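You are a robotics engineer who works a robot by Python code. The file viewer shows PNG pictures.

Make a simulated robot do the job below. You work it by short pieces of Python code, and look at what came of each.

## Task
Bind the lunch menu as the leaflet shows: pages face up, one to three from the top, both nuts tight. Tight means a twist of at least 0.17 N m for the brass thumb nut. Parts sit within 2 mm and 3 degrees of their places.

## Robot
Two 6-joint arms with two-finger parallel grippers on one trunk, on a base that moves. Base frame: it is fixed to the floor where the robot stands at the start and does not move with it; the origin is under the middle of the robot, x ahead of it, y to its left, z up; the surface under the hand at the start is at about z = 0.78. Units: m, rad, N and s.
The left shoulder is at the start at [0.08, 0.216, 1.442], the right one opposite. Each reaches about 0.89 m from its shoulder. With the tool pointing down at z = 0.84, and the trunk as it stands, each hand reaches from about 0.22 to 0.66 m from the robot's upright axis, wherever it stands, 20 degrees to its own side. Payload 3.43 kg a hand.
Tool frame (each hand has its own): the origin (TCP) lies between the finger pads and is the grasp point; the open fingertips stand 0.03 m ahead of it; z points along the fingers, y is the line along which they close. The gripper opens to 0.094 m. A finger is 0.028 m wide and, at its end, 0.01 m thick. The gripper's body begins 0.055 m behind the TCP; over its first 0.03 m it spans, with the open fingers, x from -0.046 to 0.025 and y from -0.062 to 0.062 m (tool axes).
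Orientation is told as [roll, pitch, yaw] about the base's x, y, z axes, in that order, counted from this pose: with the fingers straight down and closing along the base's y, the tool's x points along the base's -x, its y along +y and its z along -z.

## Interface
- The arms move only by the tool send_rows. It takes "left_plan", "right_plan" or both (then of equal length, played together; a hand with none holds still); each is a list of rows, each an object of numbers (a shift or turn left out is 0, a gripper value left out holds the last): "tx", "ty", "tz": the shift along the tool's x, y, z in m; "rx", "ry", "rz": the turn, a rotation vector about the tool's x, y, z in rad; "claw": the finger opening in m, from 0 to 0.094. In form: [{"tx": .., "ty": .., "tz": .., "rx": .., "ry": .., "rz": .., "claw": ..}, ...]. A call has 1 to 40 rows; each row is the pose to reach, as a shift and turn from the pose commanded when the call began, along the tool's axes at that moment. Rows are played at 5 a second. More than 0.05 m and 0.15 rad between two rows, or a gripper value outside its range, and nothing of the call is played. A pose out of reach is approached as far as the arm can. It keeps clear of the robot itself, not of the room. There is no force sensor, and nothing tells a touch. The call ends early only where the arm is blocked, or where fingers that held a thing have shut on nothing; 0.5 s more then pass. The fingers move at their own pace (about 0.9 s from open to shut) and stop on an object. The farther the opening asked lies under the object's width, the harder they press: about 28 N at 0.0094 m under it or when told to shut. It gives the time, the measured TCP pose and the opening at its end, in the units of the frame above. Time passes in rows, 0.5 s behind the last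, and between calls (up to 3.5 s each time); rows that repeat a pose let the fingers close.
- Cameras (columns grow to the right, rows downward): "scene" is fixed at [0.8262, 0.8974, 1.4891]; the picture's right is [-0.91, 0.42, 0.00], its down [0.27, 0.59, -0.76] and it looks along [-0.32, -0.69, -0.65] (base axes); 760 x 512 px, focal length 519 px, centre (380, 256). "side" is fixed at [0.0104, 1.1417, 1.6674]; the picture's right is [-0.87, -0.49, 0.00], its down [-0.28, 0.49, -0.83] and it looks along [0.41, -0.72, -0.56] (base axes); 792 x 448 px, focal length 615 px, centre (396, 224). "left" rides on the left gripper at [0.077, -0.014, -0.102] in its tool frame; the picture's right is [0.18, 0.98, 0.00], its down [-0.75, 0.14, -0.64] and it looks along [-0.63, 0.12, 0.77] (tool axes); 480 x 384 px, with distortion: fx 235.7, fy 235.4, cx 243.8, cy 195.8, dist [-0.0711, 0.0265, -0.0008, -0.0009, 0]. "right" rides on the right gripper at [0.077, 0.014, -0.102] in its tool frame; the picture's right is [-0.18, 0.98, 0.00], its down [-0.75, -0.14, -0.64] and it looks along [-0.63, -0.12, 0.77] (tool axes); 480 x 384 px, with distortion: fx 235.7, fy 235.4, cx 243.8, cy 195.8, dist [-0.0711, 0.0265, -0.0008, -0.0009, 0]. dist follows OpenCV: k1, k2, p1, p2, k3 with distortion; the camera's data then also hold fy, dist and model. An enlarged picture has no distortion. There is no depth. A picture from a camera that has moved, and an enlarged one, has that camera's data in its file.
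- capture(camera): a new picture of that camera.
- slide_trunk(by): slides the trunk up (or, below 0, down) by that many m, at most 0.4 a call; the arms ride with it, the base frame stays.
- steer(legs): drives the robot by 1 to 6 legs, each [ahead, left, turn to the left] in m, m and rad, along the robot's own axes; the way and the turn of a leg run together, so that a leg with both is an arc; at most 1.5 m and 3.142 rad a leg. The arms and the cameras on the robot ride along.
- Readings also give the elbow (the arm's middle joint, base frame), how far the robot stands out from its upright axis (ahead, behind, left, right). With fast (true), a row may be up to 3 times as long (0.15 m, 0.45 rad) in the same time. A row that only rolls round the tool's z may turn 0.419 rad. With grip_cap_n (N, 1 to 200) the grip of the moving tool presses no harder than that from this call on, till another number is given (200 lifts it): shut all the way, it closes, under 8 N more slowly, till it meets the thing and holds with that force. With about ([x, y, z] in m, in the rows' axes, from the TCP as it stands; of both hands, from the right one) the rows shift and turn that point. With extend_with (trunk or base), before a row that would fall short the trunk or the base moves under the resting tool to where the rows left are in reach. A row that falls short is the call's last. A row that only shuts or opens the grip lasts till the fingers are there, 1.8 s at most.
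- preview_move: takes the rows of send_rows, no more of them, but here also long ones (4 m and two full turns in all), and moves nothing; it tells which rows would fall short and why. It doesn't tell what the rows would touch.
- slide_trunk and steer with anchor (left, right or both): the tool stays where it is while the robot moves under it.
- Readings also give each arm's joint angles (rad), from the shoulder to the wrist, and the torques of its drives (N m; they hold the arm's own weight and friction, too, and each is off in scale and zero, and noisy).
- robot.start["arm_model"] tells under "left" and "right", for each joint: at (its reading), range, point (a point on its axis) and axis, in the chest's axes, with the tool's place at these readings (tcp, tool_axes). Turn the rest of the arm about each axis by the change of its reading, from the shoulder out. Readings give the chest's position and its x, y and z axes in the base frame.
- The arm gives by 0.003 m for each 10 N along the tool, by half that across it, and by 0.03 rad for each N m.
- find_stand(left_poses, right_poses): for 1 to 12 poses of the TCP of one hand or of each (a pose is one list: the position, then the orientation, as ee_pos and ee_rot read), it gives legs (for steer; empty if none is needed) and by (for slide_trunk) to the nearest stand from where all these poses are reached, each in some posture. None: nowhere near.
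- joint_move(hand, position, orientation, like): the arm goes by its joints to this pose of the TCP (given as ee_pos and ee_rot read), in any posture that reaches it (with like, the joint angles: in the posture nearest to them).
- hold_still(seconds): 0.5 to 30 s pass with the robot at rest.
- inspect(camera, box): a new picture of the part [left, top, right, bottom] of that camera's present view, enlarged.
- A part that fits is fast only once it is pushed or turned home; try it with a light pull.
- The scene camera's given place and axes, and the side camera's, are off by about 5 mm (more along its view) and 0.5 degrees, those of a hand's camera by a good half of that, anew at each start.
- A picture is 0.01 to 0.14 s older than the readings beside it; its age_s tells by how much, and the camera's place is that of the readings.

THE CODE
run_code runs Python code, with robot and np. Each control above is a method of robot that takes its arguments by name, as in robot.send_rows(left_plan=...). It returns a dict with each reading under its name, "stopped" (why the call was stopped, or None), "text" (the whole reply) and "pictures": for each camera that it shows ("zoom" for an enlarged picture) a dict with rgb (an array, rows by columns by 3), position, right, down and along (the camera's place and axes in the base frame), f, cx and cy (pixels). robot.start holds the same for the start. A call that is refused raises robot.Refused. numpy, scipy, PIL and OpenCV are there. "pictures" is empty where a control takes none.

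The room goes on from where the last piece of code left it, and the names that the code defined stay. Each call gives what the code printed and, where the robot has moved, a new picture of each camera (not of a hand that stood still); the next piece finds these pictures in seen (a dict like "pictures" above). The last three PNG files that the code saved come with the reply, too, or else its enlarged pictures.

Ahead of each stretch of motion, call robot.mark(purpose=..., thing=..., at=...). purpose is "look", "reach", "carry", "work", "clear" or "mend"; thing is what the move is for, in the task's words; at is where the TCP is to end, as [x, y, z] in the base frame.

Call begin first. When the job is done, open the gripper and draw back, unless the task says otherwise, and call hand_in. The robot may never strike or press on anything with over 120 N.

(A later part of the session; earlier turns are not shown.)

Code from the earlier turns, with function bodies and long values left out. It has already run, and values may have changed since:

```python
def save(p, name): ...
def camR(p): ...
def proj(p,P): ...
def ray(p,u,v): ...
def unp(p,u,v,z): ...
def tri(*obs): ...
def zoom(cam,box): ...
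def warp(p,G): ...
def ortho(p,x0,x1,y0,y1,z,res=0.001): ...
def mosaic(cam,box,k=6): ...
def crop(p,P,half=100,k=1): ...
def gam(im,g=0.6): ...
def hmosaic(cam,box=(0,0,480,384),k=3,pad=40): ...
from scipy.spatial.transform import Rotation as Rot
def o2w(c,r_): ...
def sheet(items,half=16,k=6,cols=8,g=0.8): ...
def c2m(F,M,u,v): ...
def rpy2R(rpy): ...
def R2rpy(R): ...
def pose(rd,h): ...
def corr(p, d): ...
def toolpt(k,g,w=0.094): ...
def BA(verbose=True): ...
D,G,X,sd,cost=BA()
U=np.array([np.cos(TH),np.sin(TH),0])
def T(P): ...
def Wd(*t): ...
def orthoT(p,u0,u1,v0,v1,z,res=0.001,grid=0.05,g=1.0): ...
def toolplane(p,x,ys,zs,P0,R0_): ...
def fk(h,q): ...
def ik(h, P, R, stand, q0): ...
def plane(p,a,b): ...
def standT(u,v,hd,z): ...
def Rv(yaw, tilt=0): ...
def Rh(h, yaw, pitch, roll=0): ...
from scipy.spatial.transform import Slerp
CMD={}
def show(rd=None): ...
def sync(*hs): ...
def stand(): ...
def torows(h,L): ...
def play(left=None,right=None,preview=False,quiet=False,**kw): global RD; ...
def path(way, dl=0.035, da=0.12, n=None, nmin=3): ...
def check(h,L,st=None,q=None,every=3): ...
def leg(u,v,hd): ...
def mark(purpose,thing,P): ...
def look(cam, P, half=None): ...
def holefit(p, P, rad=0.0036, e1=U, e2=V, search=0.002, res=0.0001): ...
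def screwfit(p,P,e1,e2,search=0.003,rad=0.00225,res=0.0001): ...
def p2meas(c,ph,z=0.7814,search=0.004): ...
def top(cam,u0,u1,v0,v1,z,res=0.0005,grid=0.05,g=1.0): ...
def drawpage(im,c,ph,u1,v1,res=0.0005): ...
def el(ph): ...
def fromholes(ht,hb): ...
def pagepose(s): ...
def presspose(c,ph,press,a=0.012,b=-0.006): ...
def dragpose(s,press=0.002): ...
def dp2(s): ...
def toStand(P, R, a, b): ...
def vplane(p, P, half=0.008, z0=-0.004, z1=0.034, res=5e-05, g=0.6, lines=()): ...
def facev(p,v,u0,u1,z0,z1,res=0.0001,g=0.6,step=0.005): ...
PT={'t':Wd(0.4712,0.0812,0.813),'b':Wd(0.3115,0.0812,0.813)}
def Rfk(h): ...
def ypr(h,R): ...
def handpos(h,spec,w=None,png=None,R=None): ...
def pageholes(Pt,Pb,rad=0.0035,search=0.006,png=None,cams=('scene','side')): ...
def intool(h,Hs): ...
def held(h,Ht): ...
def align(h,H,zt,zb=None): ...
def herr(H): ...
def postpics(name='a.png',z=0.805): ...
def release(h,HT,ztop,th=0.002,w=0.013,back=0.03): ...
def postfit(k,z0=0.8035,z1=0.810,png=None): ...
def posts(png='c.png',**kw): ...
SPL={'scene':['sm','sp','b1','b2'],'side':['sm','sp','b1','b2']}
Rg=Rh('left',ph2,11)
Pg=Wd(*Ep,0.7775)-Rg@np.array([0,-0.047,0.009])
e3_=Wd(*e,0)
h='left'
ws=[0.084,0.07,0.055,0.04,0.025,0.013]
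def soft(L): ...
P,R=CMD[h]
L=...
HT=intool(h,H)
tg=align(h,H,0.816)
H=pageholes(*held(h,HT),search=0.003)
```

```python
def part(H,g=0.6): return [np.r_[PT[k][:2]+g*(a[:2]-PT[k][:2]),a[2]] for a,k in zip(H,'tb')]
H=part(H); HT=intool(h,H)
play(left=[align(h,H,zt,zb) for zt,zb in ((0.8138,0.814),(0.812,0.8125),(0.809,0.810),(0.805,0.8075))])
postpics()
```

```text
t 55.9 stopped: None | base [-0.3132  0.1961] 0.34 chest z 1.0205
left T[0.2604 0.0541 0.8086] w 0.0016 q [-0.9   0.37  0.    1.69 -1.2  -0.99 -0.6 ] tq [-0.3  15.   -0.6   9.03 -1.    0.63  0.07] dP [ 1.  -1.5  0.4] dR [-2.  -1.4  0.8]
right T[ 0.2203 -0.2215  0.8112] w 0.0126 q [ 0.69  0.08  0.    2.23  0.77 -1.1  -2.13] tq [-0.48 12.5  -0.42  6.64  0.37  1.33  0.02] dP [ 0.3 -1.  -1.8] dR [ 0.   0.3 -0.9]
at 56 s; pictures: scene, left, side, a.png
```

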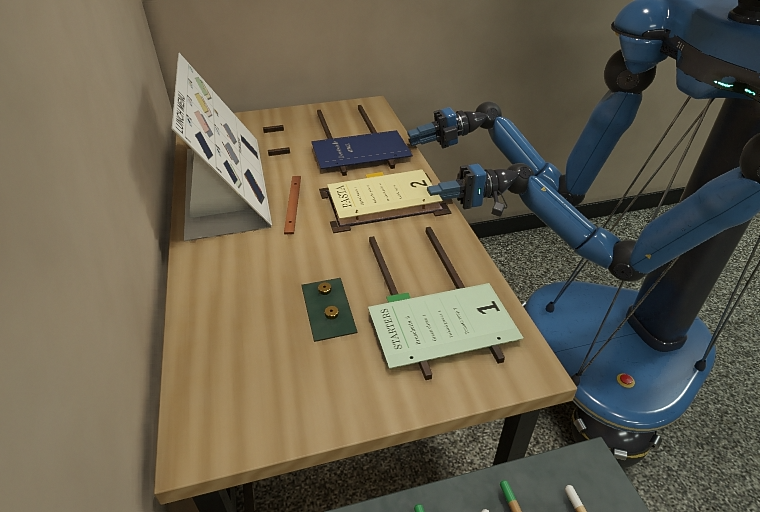

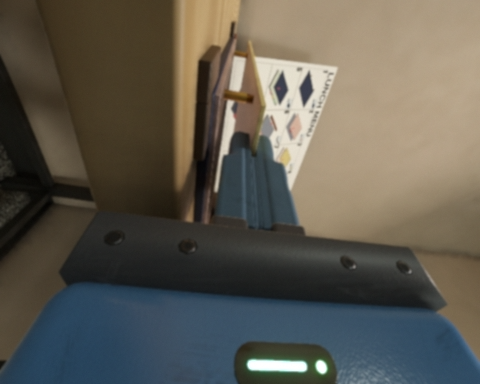

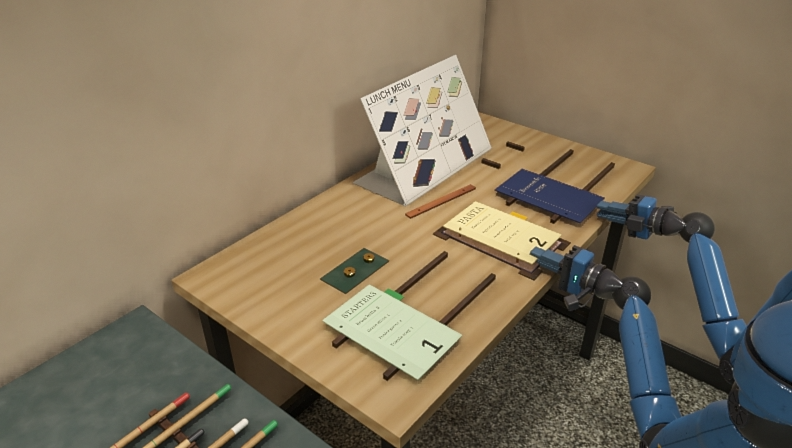

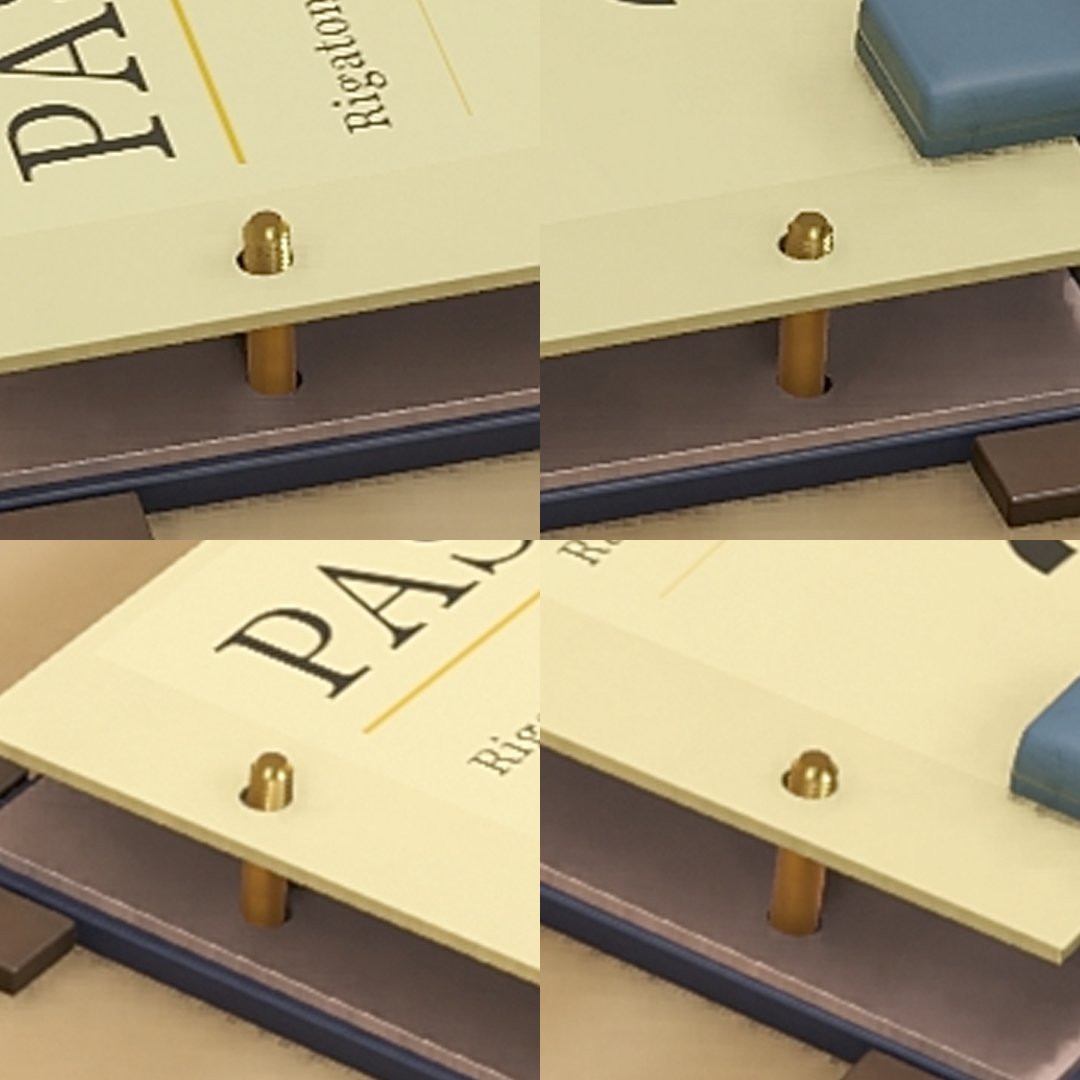

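```python
release(h,HT,0.7882,back=0.032)
postpics(z=0.795); posts()
H1=pageholes(X['p1ht'],X['p1hb'])
Pm=handpos('left',SPL,R=CMD['left'][1]); print(T(Pm-CMD['left'][0]))
```

```text
t 58.9 stopped: None | base [-0.3132  0.1961] 0.34 chest z 1.0205
left T[0.2294 0.0548 0.8084] w 0.0125 q [-0.95  0.32  0.    1.78 -1.17 -1.08 -0.66] tq [ 0.35 13.49 -0.23  8.48 -1.01  0.65  0.06] dP [ 1.8 -0.8  0.3] dR [-1.9 -2.7 -0.2]
right T[ 0.2204 -0.2215  0.8111] w 0.0126 q [ 0.69  0.08  0.    2.23  0.77 -1.1  -2.13] tq [-0.31 11.82 -0.23  6.6   0.36  1.37  0.03] dP [ 0.4 -1.  -1.9] dR [ 0.   0.3 -0.9]
posts [0.4705 0.0821 0.813 ] [0.3109 0.0822 0.813 ] 0.1597
hole [0.4737 0.4984 0.7957] [0.0, 0.0]
hole [0.3141 0.4984 0.7956] [0.0, 0.0]
left seen - read [-1.53  0.4  -0.96] ['scsm', 'scsp', 'scb1', 'scb2', 'sisp', 'sib1', 'sib2'] res [ 0.7 -0.2  0.3 -0.3 -0.5 -0.  -0.5 -0.   1.7  0.4 -0.5  0.2 -0.7 -0.2] T [0.2279 0.0552 0.8074]
[ 0.0002 -0.0004 -0.0006]
at 59 s; pictures: scene, left, side, a.png, c.png
```

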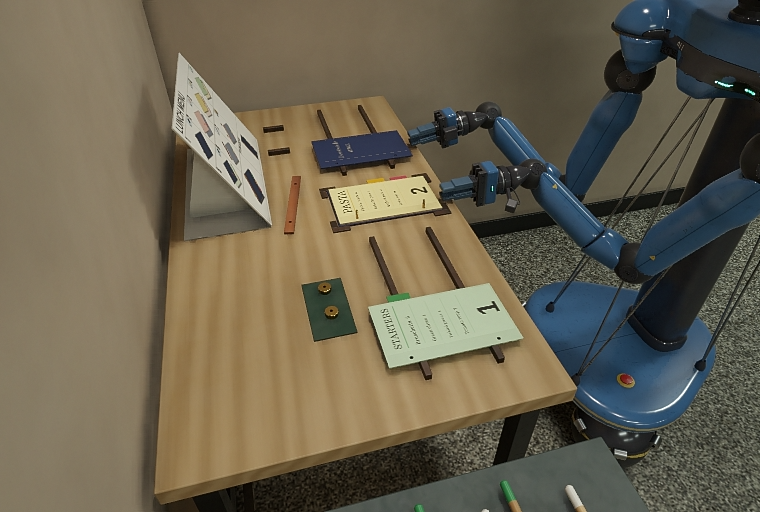

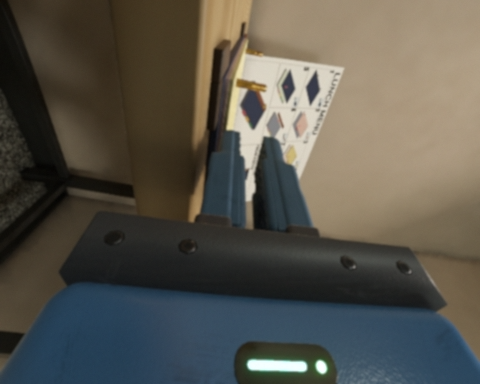

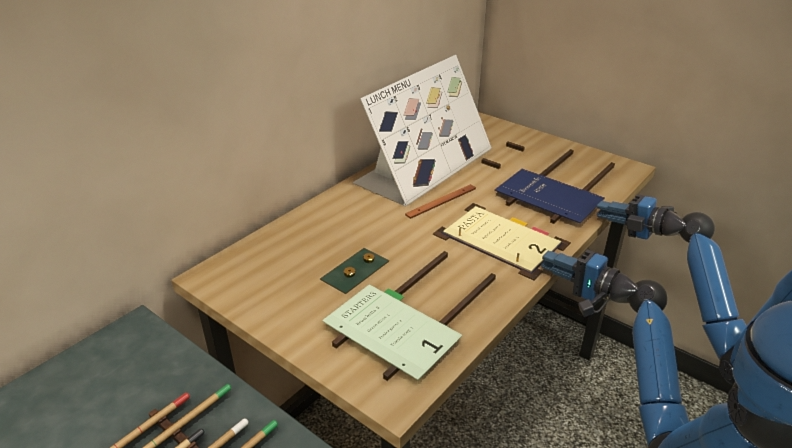

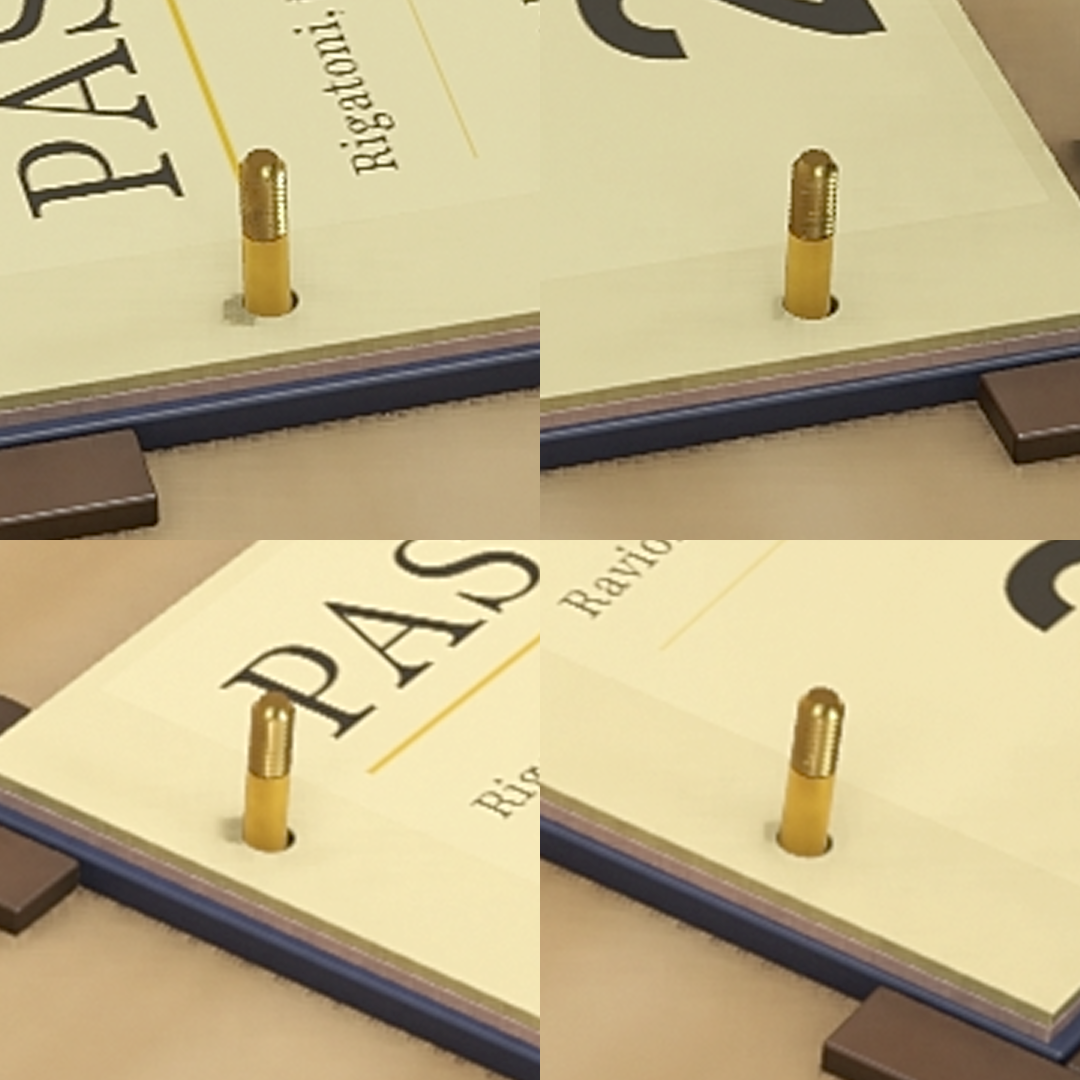

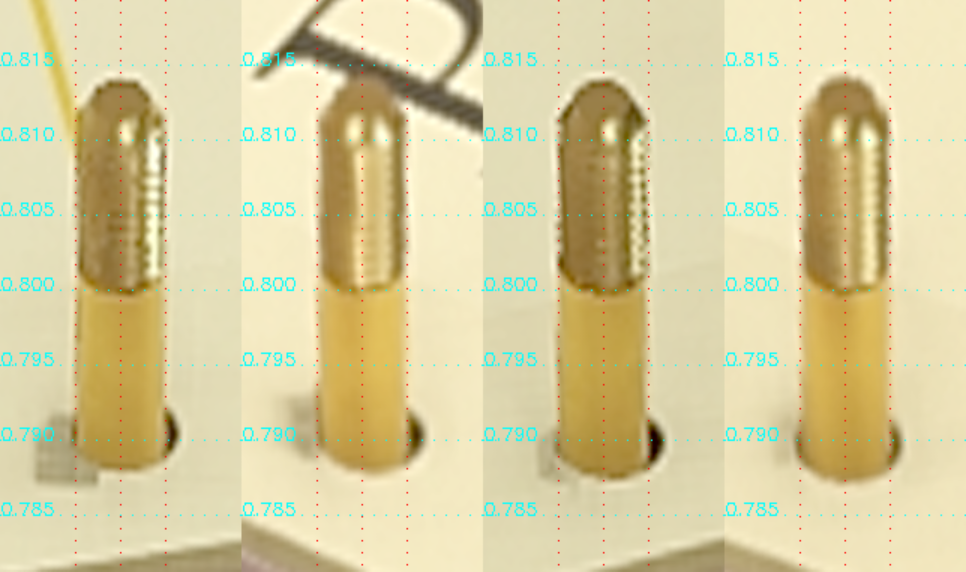

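```python
THING='page 1'; P,R=CMD[h]
mark('reach','page 1',Wd(0.261,0.437,0.802))
L=soft(path([(P,R,None),(P+Wd(-0.004,0.02,0.009),Rh(h,0,5),None),(Wd(0.226,0.40,0.814),Rh(h,0,10),None),(Wd(0.238,0.437,0.8032),Rh(h,0,10),None)],dl=0.04))
play(left=L)
Pm=handpos('left',SPL,R=CMD['left'][1]); print(T(Pm-CMD['left'][0]))
save(gam(zoom('left',[190,70,310,166])['rgb'],0.6),'a.png')
```

```text
t 61.7 stopped: None | base [-0.3131  0.1961] 0.34 chest z 1.0205
left T[0.2404 0.4377 0.8045] w 0.0125 q [ 0.08 -0.07  0.    2.37  0.12 -0.9  -1.66] tq [ 0.05  6.97 -0.72  8.65  0.09  0.87  0.04] dP [2.4 0.7 1.3] dR [ 1.  -5.7 -3.4]
right T[ 0.2204 -0.2214  0.8112] w 0.0126 q [ 0.69  0.08  0.    2.23  0.77 -1.1  -2.13] tq [-0.83 11.72 -0.75  6.69  0.33  1.38  0.08] dP [ 0.4 -0.9 -1.8] dR [ 0.   0.3 -0.9]
left seen - read [-1.56 -0.99 -0.55] ['scsm', 'scsp', 'scb1', 'scb2', 'sib1', 'sib2'] res [ 0.3 -0.4  0.9 -0.1 -0.6  0.3 -0.3  0.2 -0.   0.3 -0.1 -0.3] T [0.2389 0.4367 0.8039]
[ 0.0009 -0.0003  0.0007]
at 62 s; pictures: scene, left, side, a.png
```

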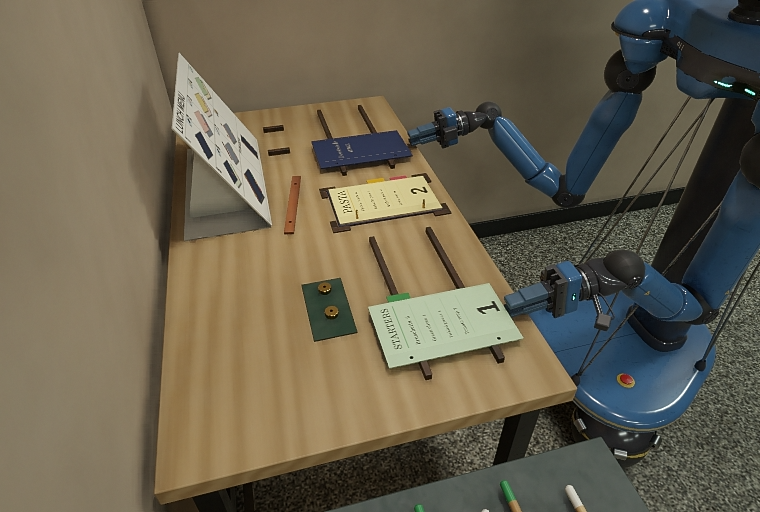

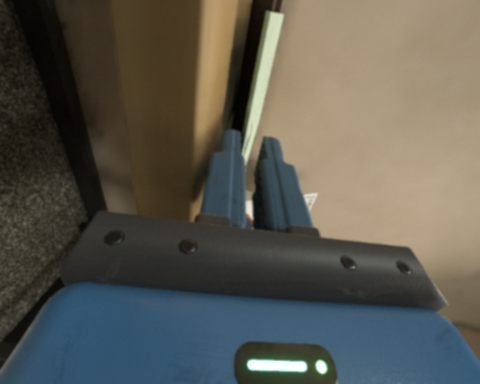

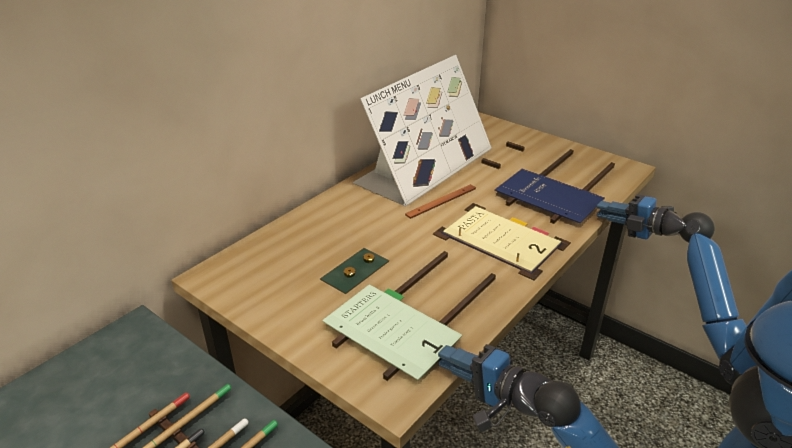

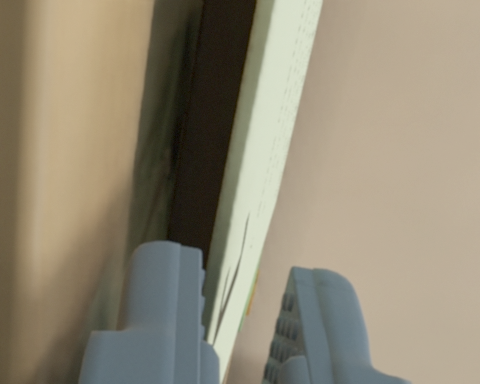

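```python
zc=0.8017
L=[(Wd(0.2405,0.437,zc),Rh(h,0,10),None),(Wd(0.247,0.437,zc),Rh(h,0,10),None),(Wd(0.256,0.437,zc),Rh(h,0,10),None),(Wd(0.2608,0.437,zc),Rh(h,0,9.5),None),(Wd(0.2605,0.437,zc+0.0003),Rh(h,0,6),None),(Wd(0.26,0.437,zc+0.001),Rh(h,0,2.4),None),(Wd(0.26,0.437,zc+0.001),Rh(h,0,2.4),0.0)]
play(left=L)
H=pageholes(X['p1ht']+0.002*U,X['p1hb']+0.002*U+[0,0,0.006])
save(gam(look('scene',Wd(0.28,0.44,0.795))['rgb'],0.7),'b.png')
```

```text
t 63.9 stopped: None | base [-0.3131  0.1961] 0.34 chest z 1.0205
left T[0.26   0.4368 0.8037] w 0.0015 q [ 0.07 -0.07  0.    2.26  0.13 -0.67 -1.67] tq [-0.38  7.64 -0.49  8.75  0.07  1.05  0.05] dP [-0.  -0.2  1. ] dR [-2.   2.9 -0.4]
right T[ 0.2204 -0.2214  0.8112] w 0.0126 q [ 0.69  0.08  0.    2.23  0.77 -1.1  -2.13] tq [-0.32 11.9  -0.81  6.72  0.41  1.31  0.01] dP [ 0.4 -0.9 -1.8] dR [ 0.   0.3 -0.9]
hole [0.4775 0.4982 0.7951] [0.0, 0.0]
hole [0.3181 0.498  0.8012] [0.0, 0.0]
at 64 s; pictures: scene, left, side, b.png
```

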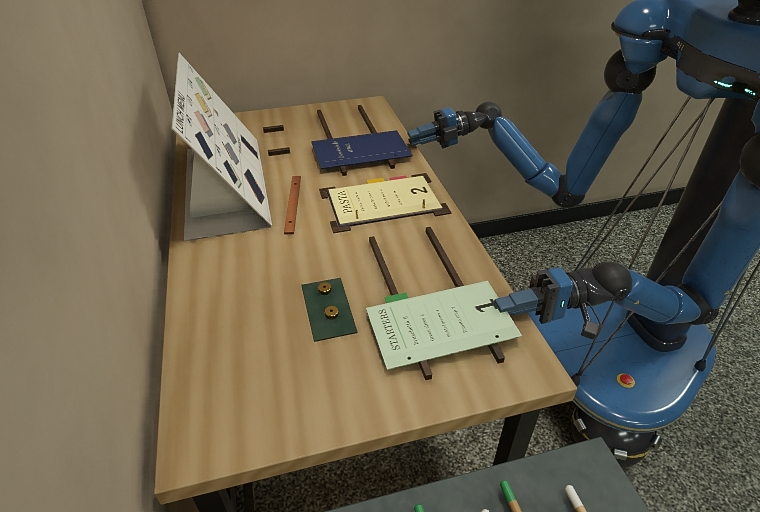

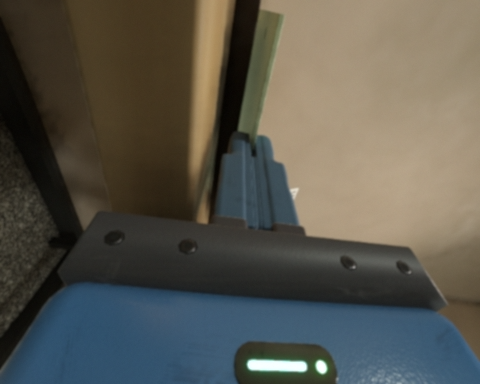

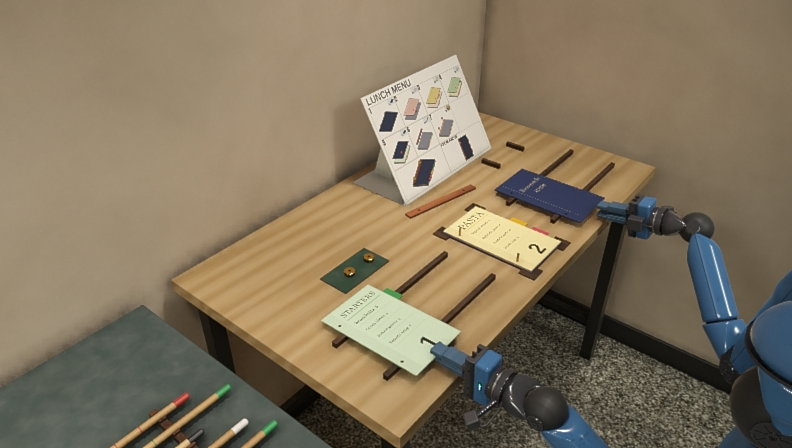

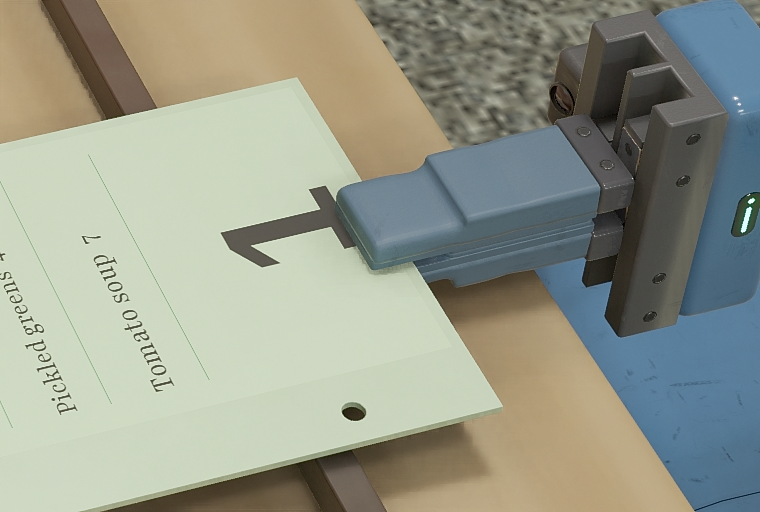

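```python
HT=intool(h,H); P,R=CMD[h]
tg=align(h,H,0.8205); print(T(tg[0]),ypr(h,tg[1]))
mark('carry','page 1',tg[0]-[0,0,0.011])
L=soft(path([(P,R,None),(P+Wd(-0.001,-0.008,0.018),Rh(h,0,0.5),None),(Wd(0.256,0.3,0.833),tg[1],None),(tg[0]+Wd(0,0.04,0.007),tg[1],None),tg],dl=0.04))
play(left=L)
H=pageholes(*held(h,HT)); herr(H); postpics()
```

```text
[0.2527 0.0213 0.8198] [-0.1  0.2  0. ]
t 67.0 stopped: None | base [-0.3132  0.1961] 0.34 chest z 1.0205
left T[0.2523 0.0224 0.8217] w 0.0015 q [-0.95  0.43  0.    1.63 -1.23 -1.02 -0.58] tq [-0.17 15.52 -0.43  8.7  -1.08  0.63  0.06] dP [-0.4  1.1  1.9] dR [ 2.   4.2 -4.7]
right T[ 0.2204 -0.2215  0.8112] w 0.0126 q [ 0.69  0.08  0.    2.23  0.77 -1.1  -2.13] tq [-0.59 11.91 -1.    6.88  0.43  1.33 -0.09] dP [ 0.4 -1.  -1.8] dR [ 0.   0.3 -0.9]
hole [0.4716 0.0834 0.8189] [0.0, 0.0]
hole [0.312  0.084  0.8207] [0.0001, 0.0001]
hole - post mm [array([1.08, 1.33, 5.86]), array([1.14, 1.77, 7.68])]
at 67 s; pictures: scene, left, side, a.png
```

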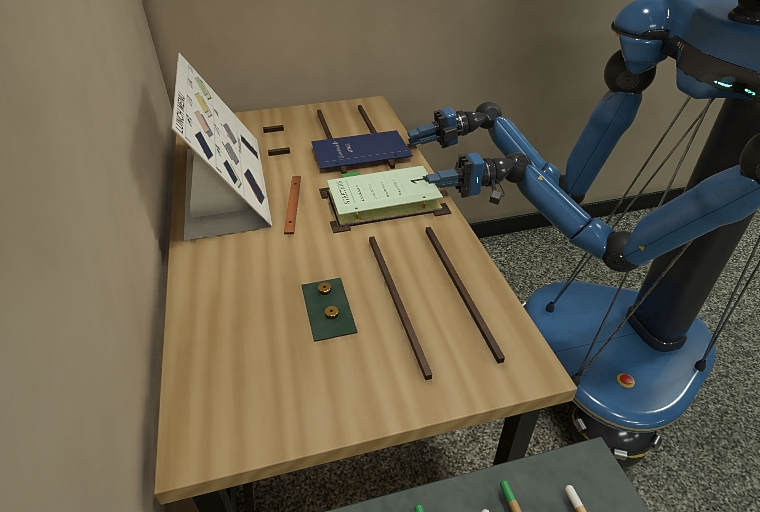

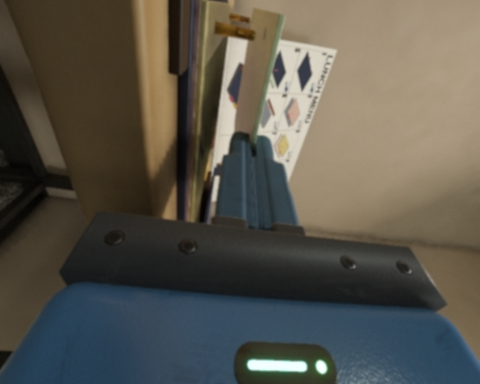

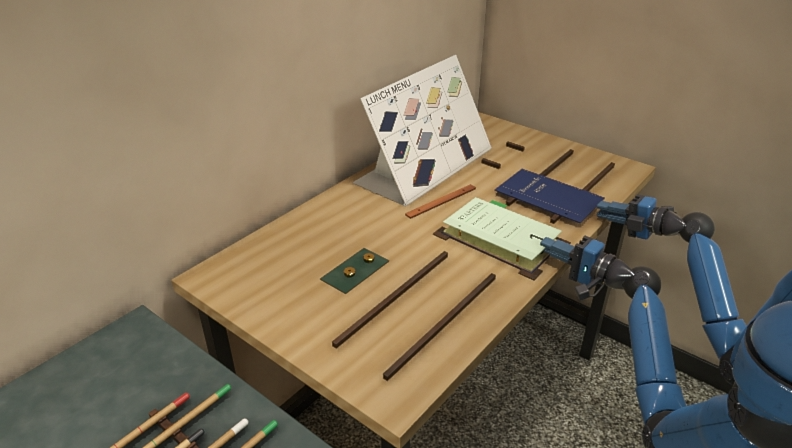

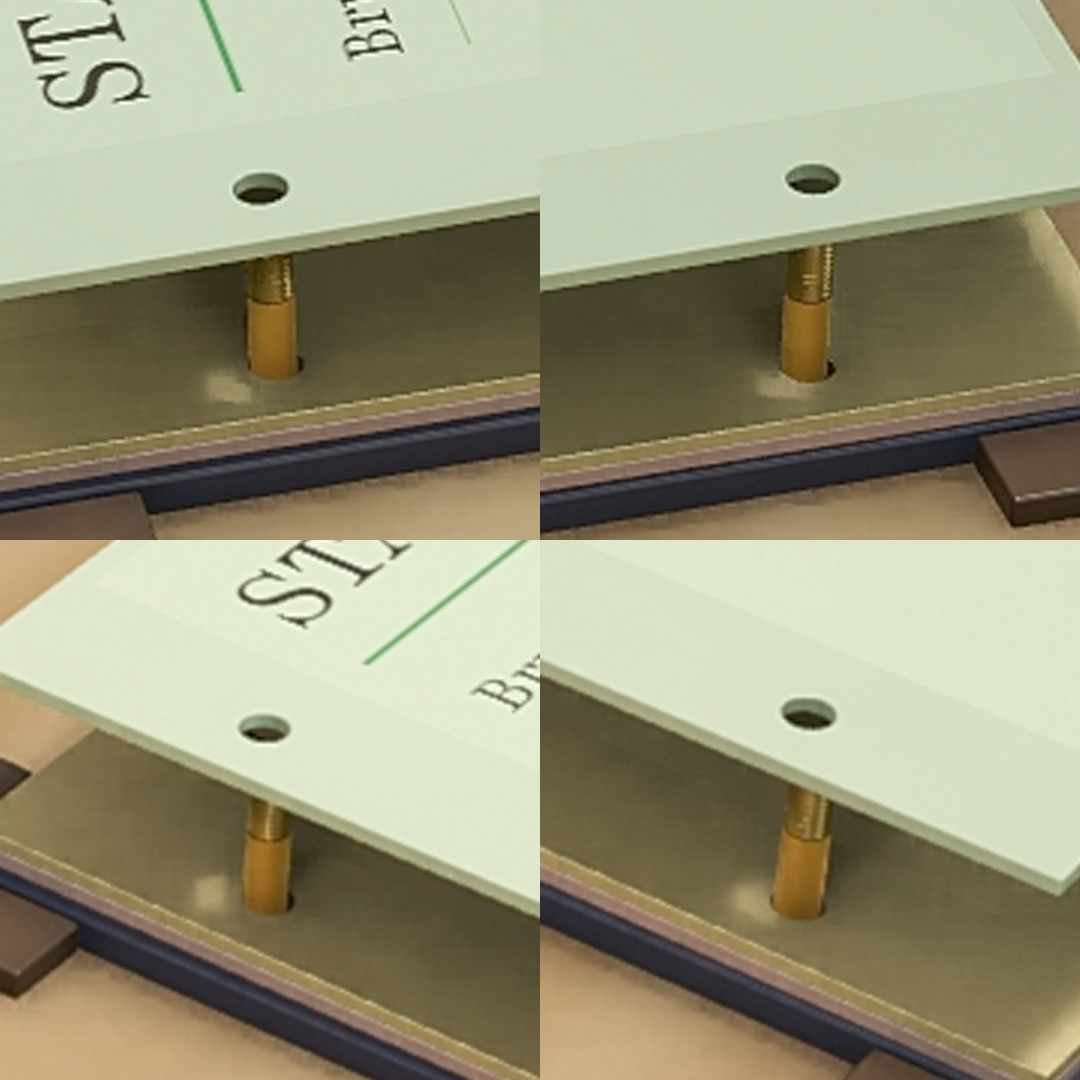

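```python
H=part(pageholes(*held(h,HT),search=0.003),0.8)
HT=intool(h,H); tg=align(h,H,0.8162)
play(left=path([(*CMD[h],None),tg],n=2),quiet=True)
H=pageholes(*held(h,HT),search=0.003); herr(H); postpics()
```

```text
hole [0.4716 0.0834 0.8189] [0.0, 0.0]
hole [0.312  0.084  0.8207] [0.0001, 0.0001]
hole [0.4702 0.0832 0.8155] [0.0, 0.0]
hole [0.3107 0.0824 0.8157] [0.0001, 0.0001]
hole - post mm [array([-0.28,  1.08,  2.47]), array([-0.18,  0.19,  2.68])]
at 68 s; pictures: scene, left, side, a.png
```

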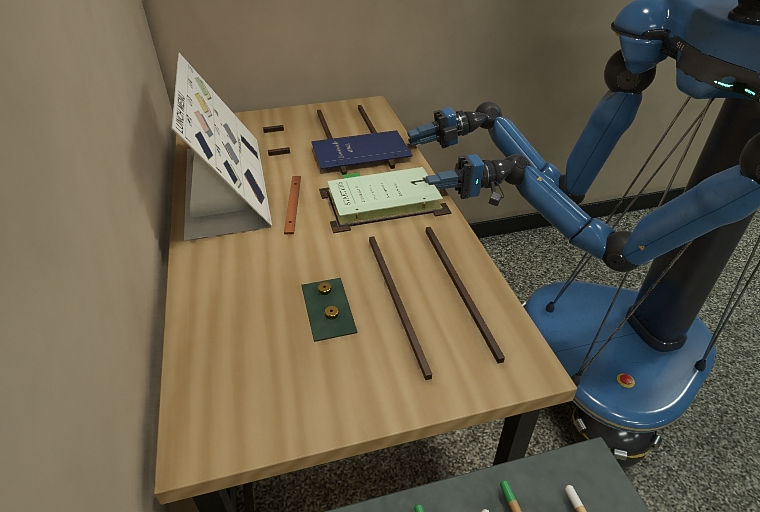

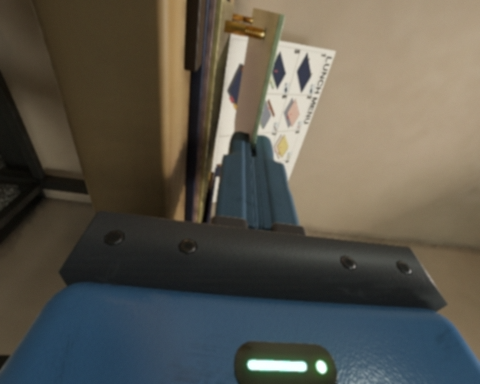

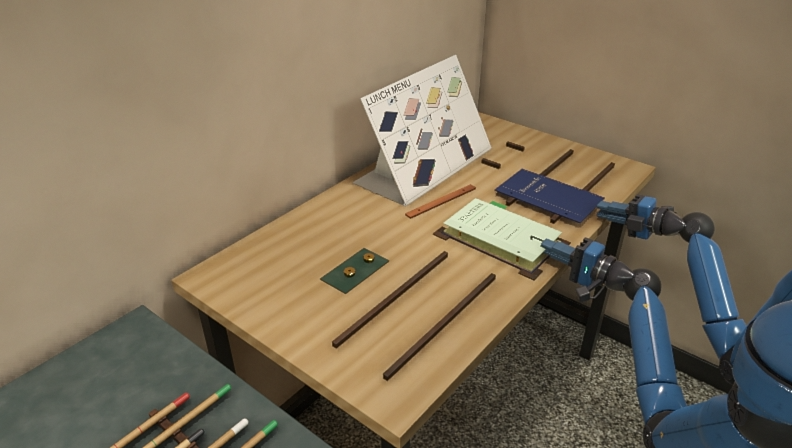

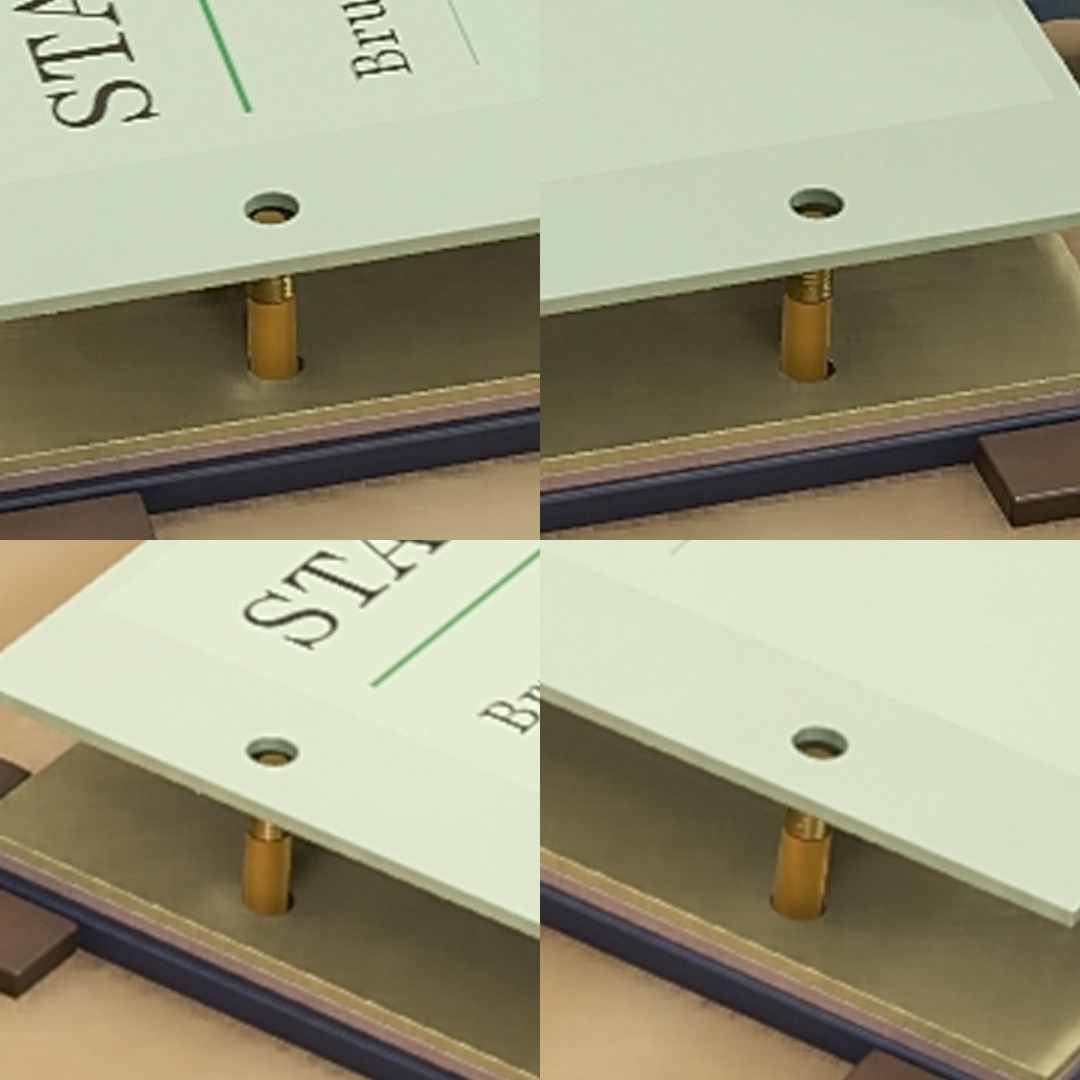

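```python
H=part(H,0.8); HT=intool(h,H)
play(left=[align(h,H,zt,zb) for zt,zb in ((0.8146,0.8148),(0.8128,0.8132),(0.8095,0.8108),(0.805,0.808))])
postpics()
```

```text
t 68.8 stopped: None | base [-0.3131  0.1961] 0.34 chest z 1.0205
left T[0.2522 0.0198 0.8074] w 0.0015 q [-0.95  0.42  0.    1.6  -1.26 -1.02 -0.54] tq [-0.29 14.95 -0.46  9.6  -1.32  0.52  0.09] dP [ 0.4 -0.1 -0.6] dR [ 4.1 -4.9 -0.4]
right T[ 0.2204 -0.2215  0.8111] w 0.0126 q [ 0.69  0.08  0.    2.23  0.77 -1.1  -2.13] tq [-0.63 11.88 -0.72  6.98  0.32  1.35  0.01] dP [ 0.4 -1.  -1.9] dR [ 0.   0.3 -0.9]
at 69 s; pictures: scene, left, side, a.png
```

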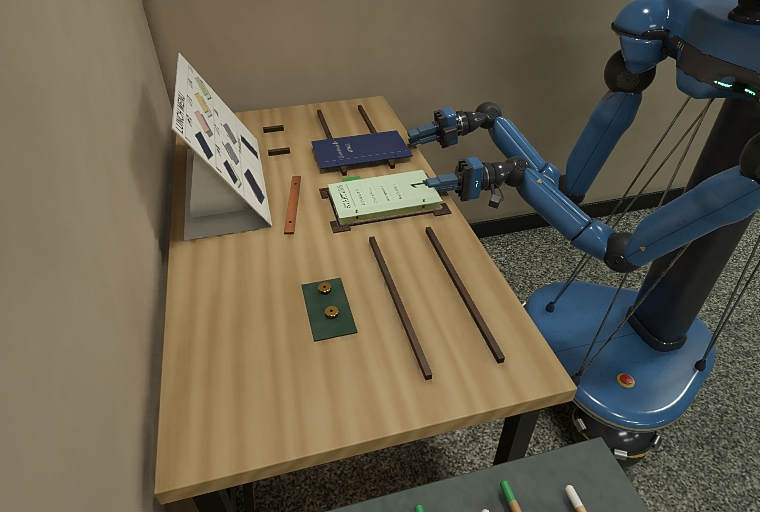

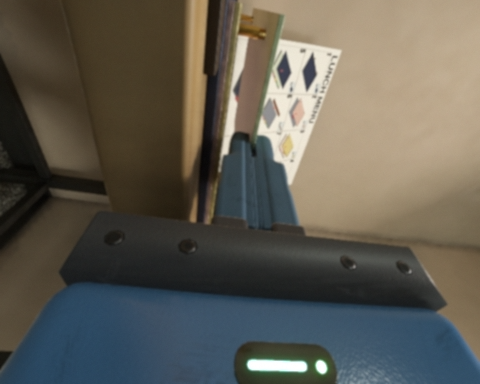

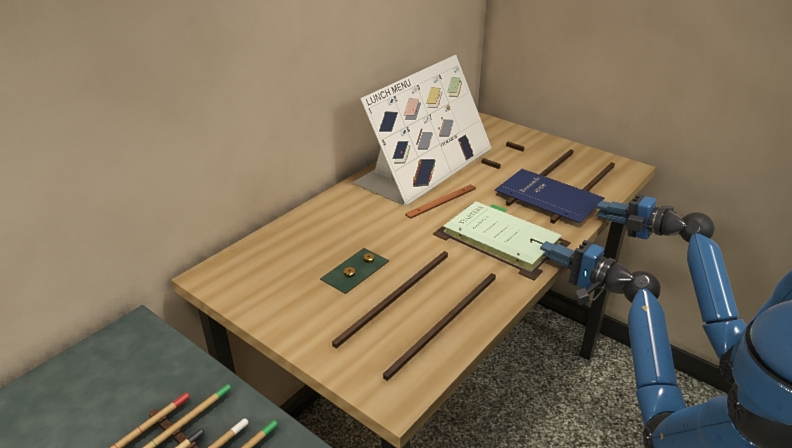

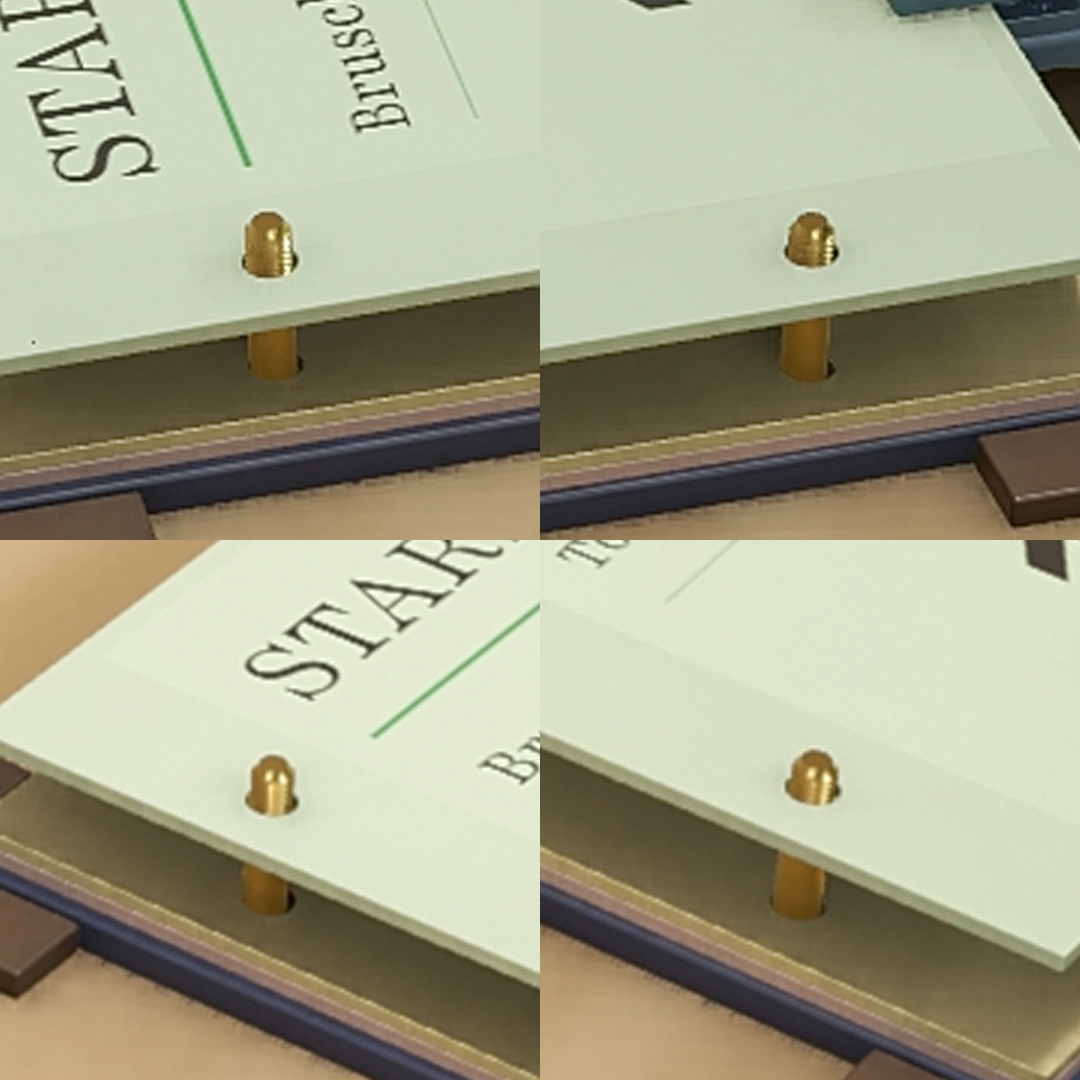

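```python
release(h,HT,0.7896,back=0.027)
postpics(z=0.795); posts()
HF=pageholes(Wd(0.4685,-0.1588,0.7971),Wd(0.3088,-0.1589,0.7971),rad=0.0033,search=0.003)
Pm=handpos('right',{'scene':['um','up','c4','c3','c1'],'side':['um','up','c4','c3']},R=CMD['right'][1],png='b.png'); print(T(Pm-CMD['right'][0]))
```

```text
t 71.6 stopped: None | base [-0.3132  0.1961] 0.34 chest z 1.0205
left T[0.2271 0.019  0.8092] w 0.0122 q [-1.    0.4   0.    1.67 -1.22 -1.09 -0.59] tq [-0.24 14.4  -0.43  8.76 -1.06  0.43  0.17] dP [ 2.1 -0.9  0.3] dR [-2.8  1.   1.6]
right T[ 0.2203 -0.2215  0.8112] w 0.0126 q [ 0.69  0.08  0.    2.23  0.77 -1.1  -2.13] tq [-0.8  12.2  -0.75  6.58  0.39  1.37  0.1 ] dP [ 0.3 -1.  -1.8] dR [ 0.   0.3 -0.9]
posts [0.4701 0.0822 0.813 ] [0.3105 0.0822 0.813 ] 0.1596
hole [ 0.4685 -0.1588  0.7971] [0.0001, 0.0001]
hole [ 0.3088 -0.1589  0.7971] [0.0001, 0.0001]
right seen - read [-0.38 -0.25 -1.05] ['scum', 'scc4', 'scc3', 'scc1', 'sium', 'siup', 'sic4', 'sic3'] res [ 0.9 -0.6 -0.4  0.2 -0.4  0.  -0.  -0.5  1.8  0.  -9.2 -0.5 -0.1  0.6 -0.1  0.6] T [ 0.22   -0.2217  0.8101]
[-0.     -0.0012 -0.0029]
at 72 s; pictures: scene, left, side, a.png, c.png, b.png
```

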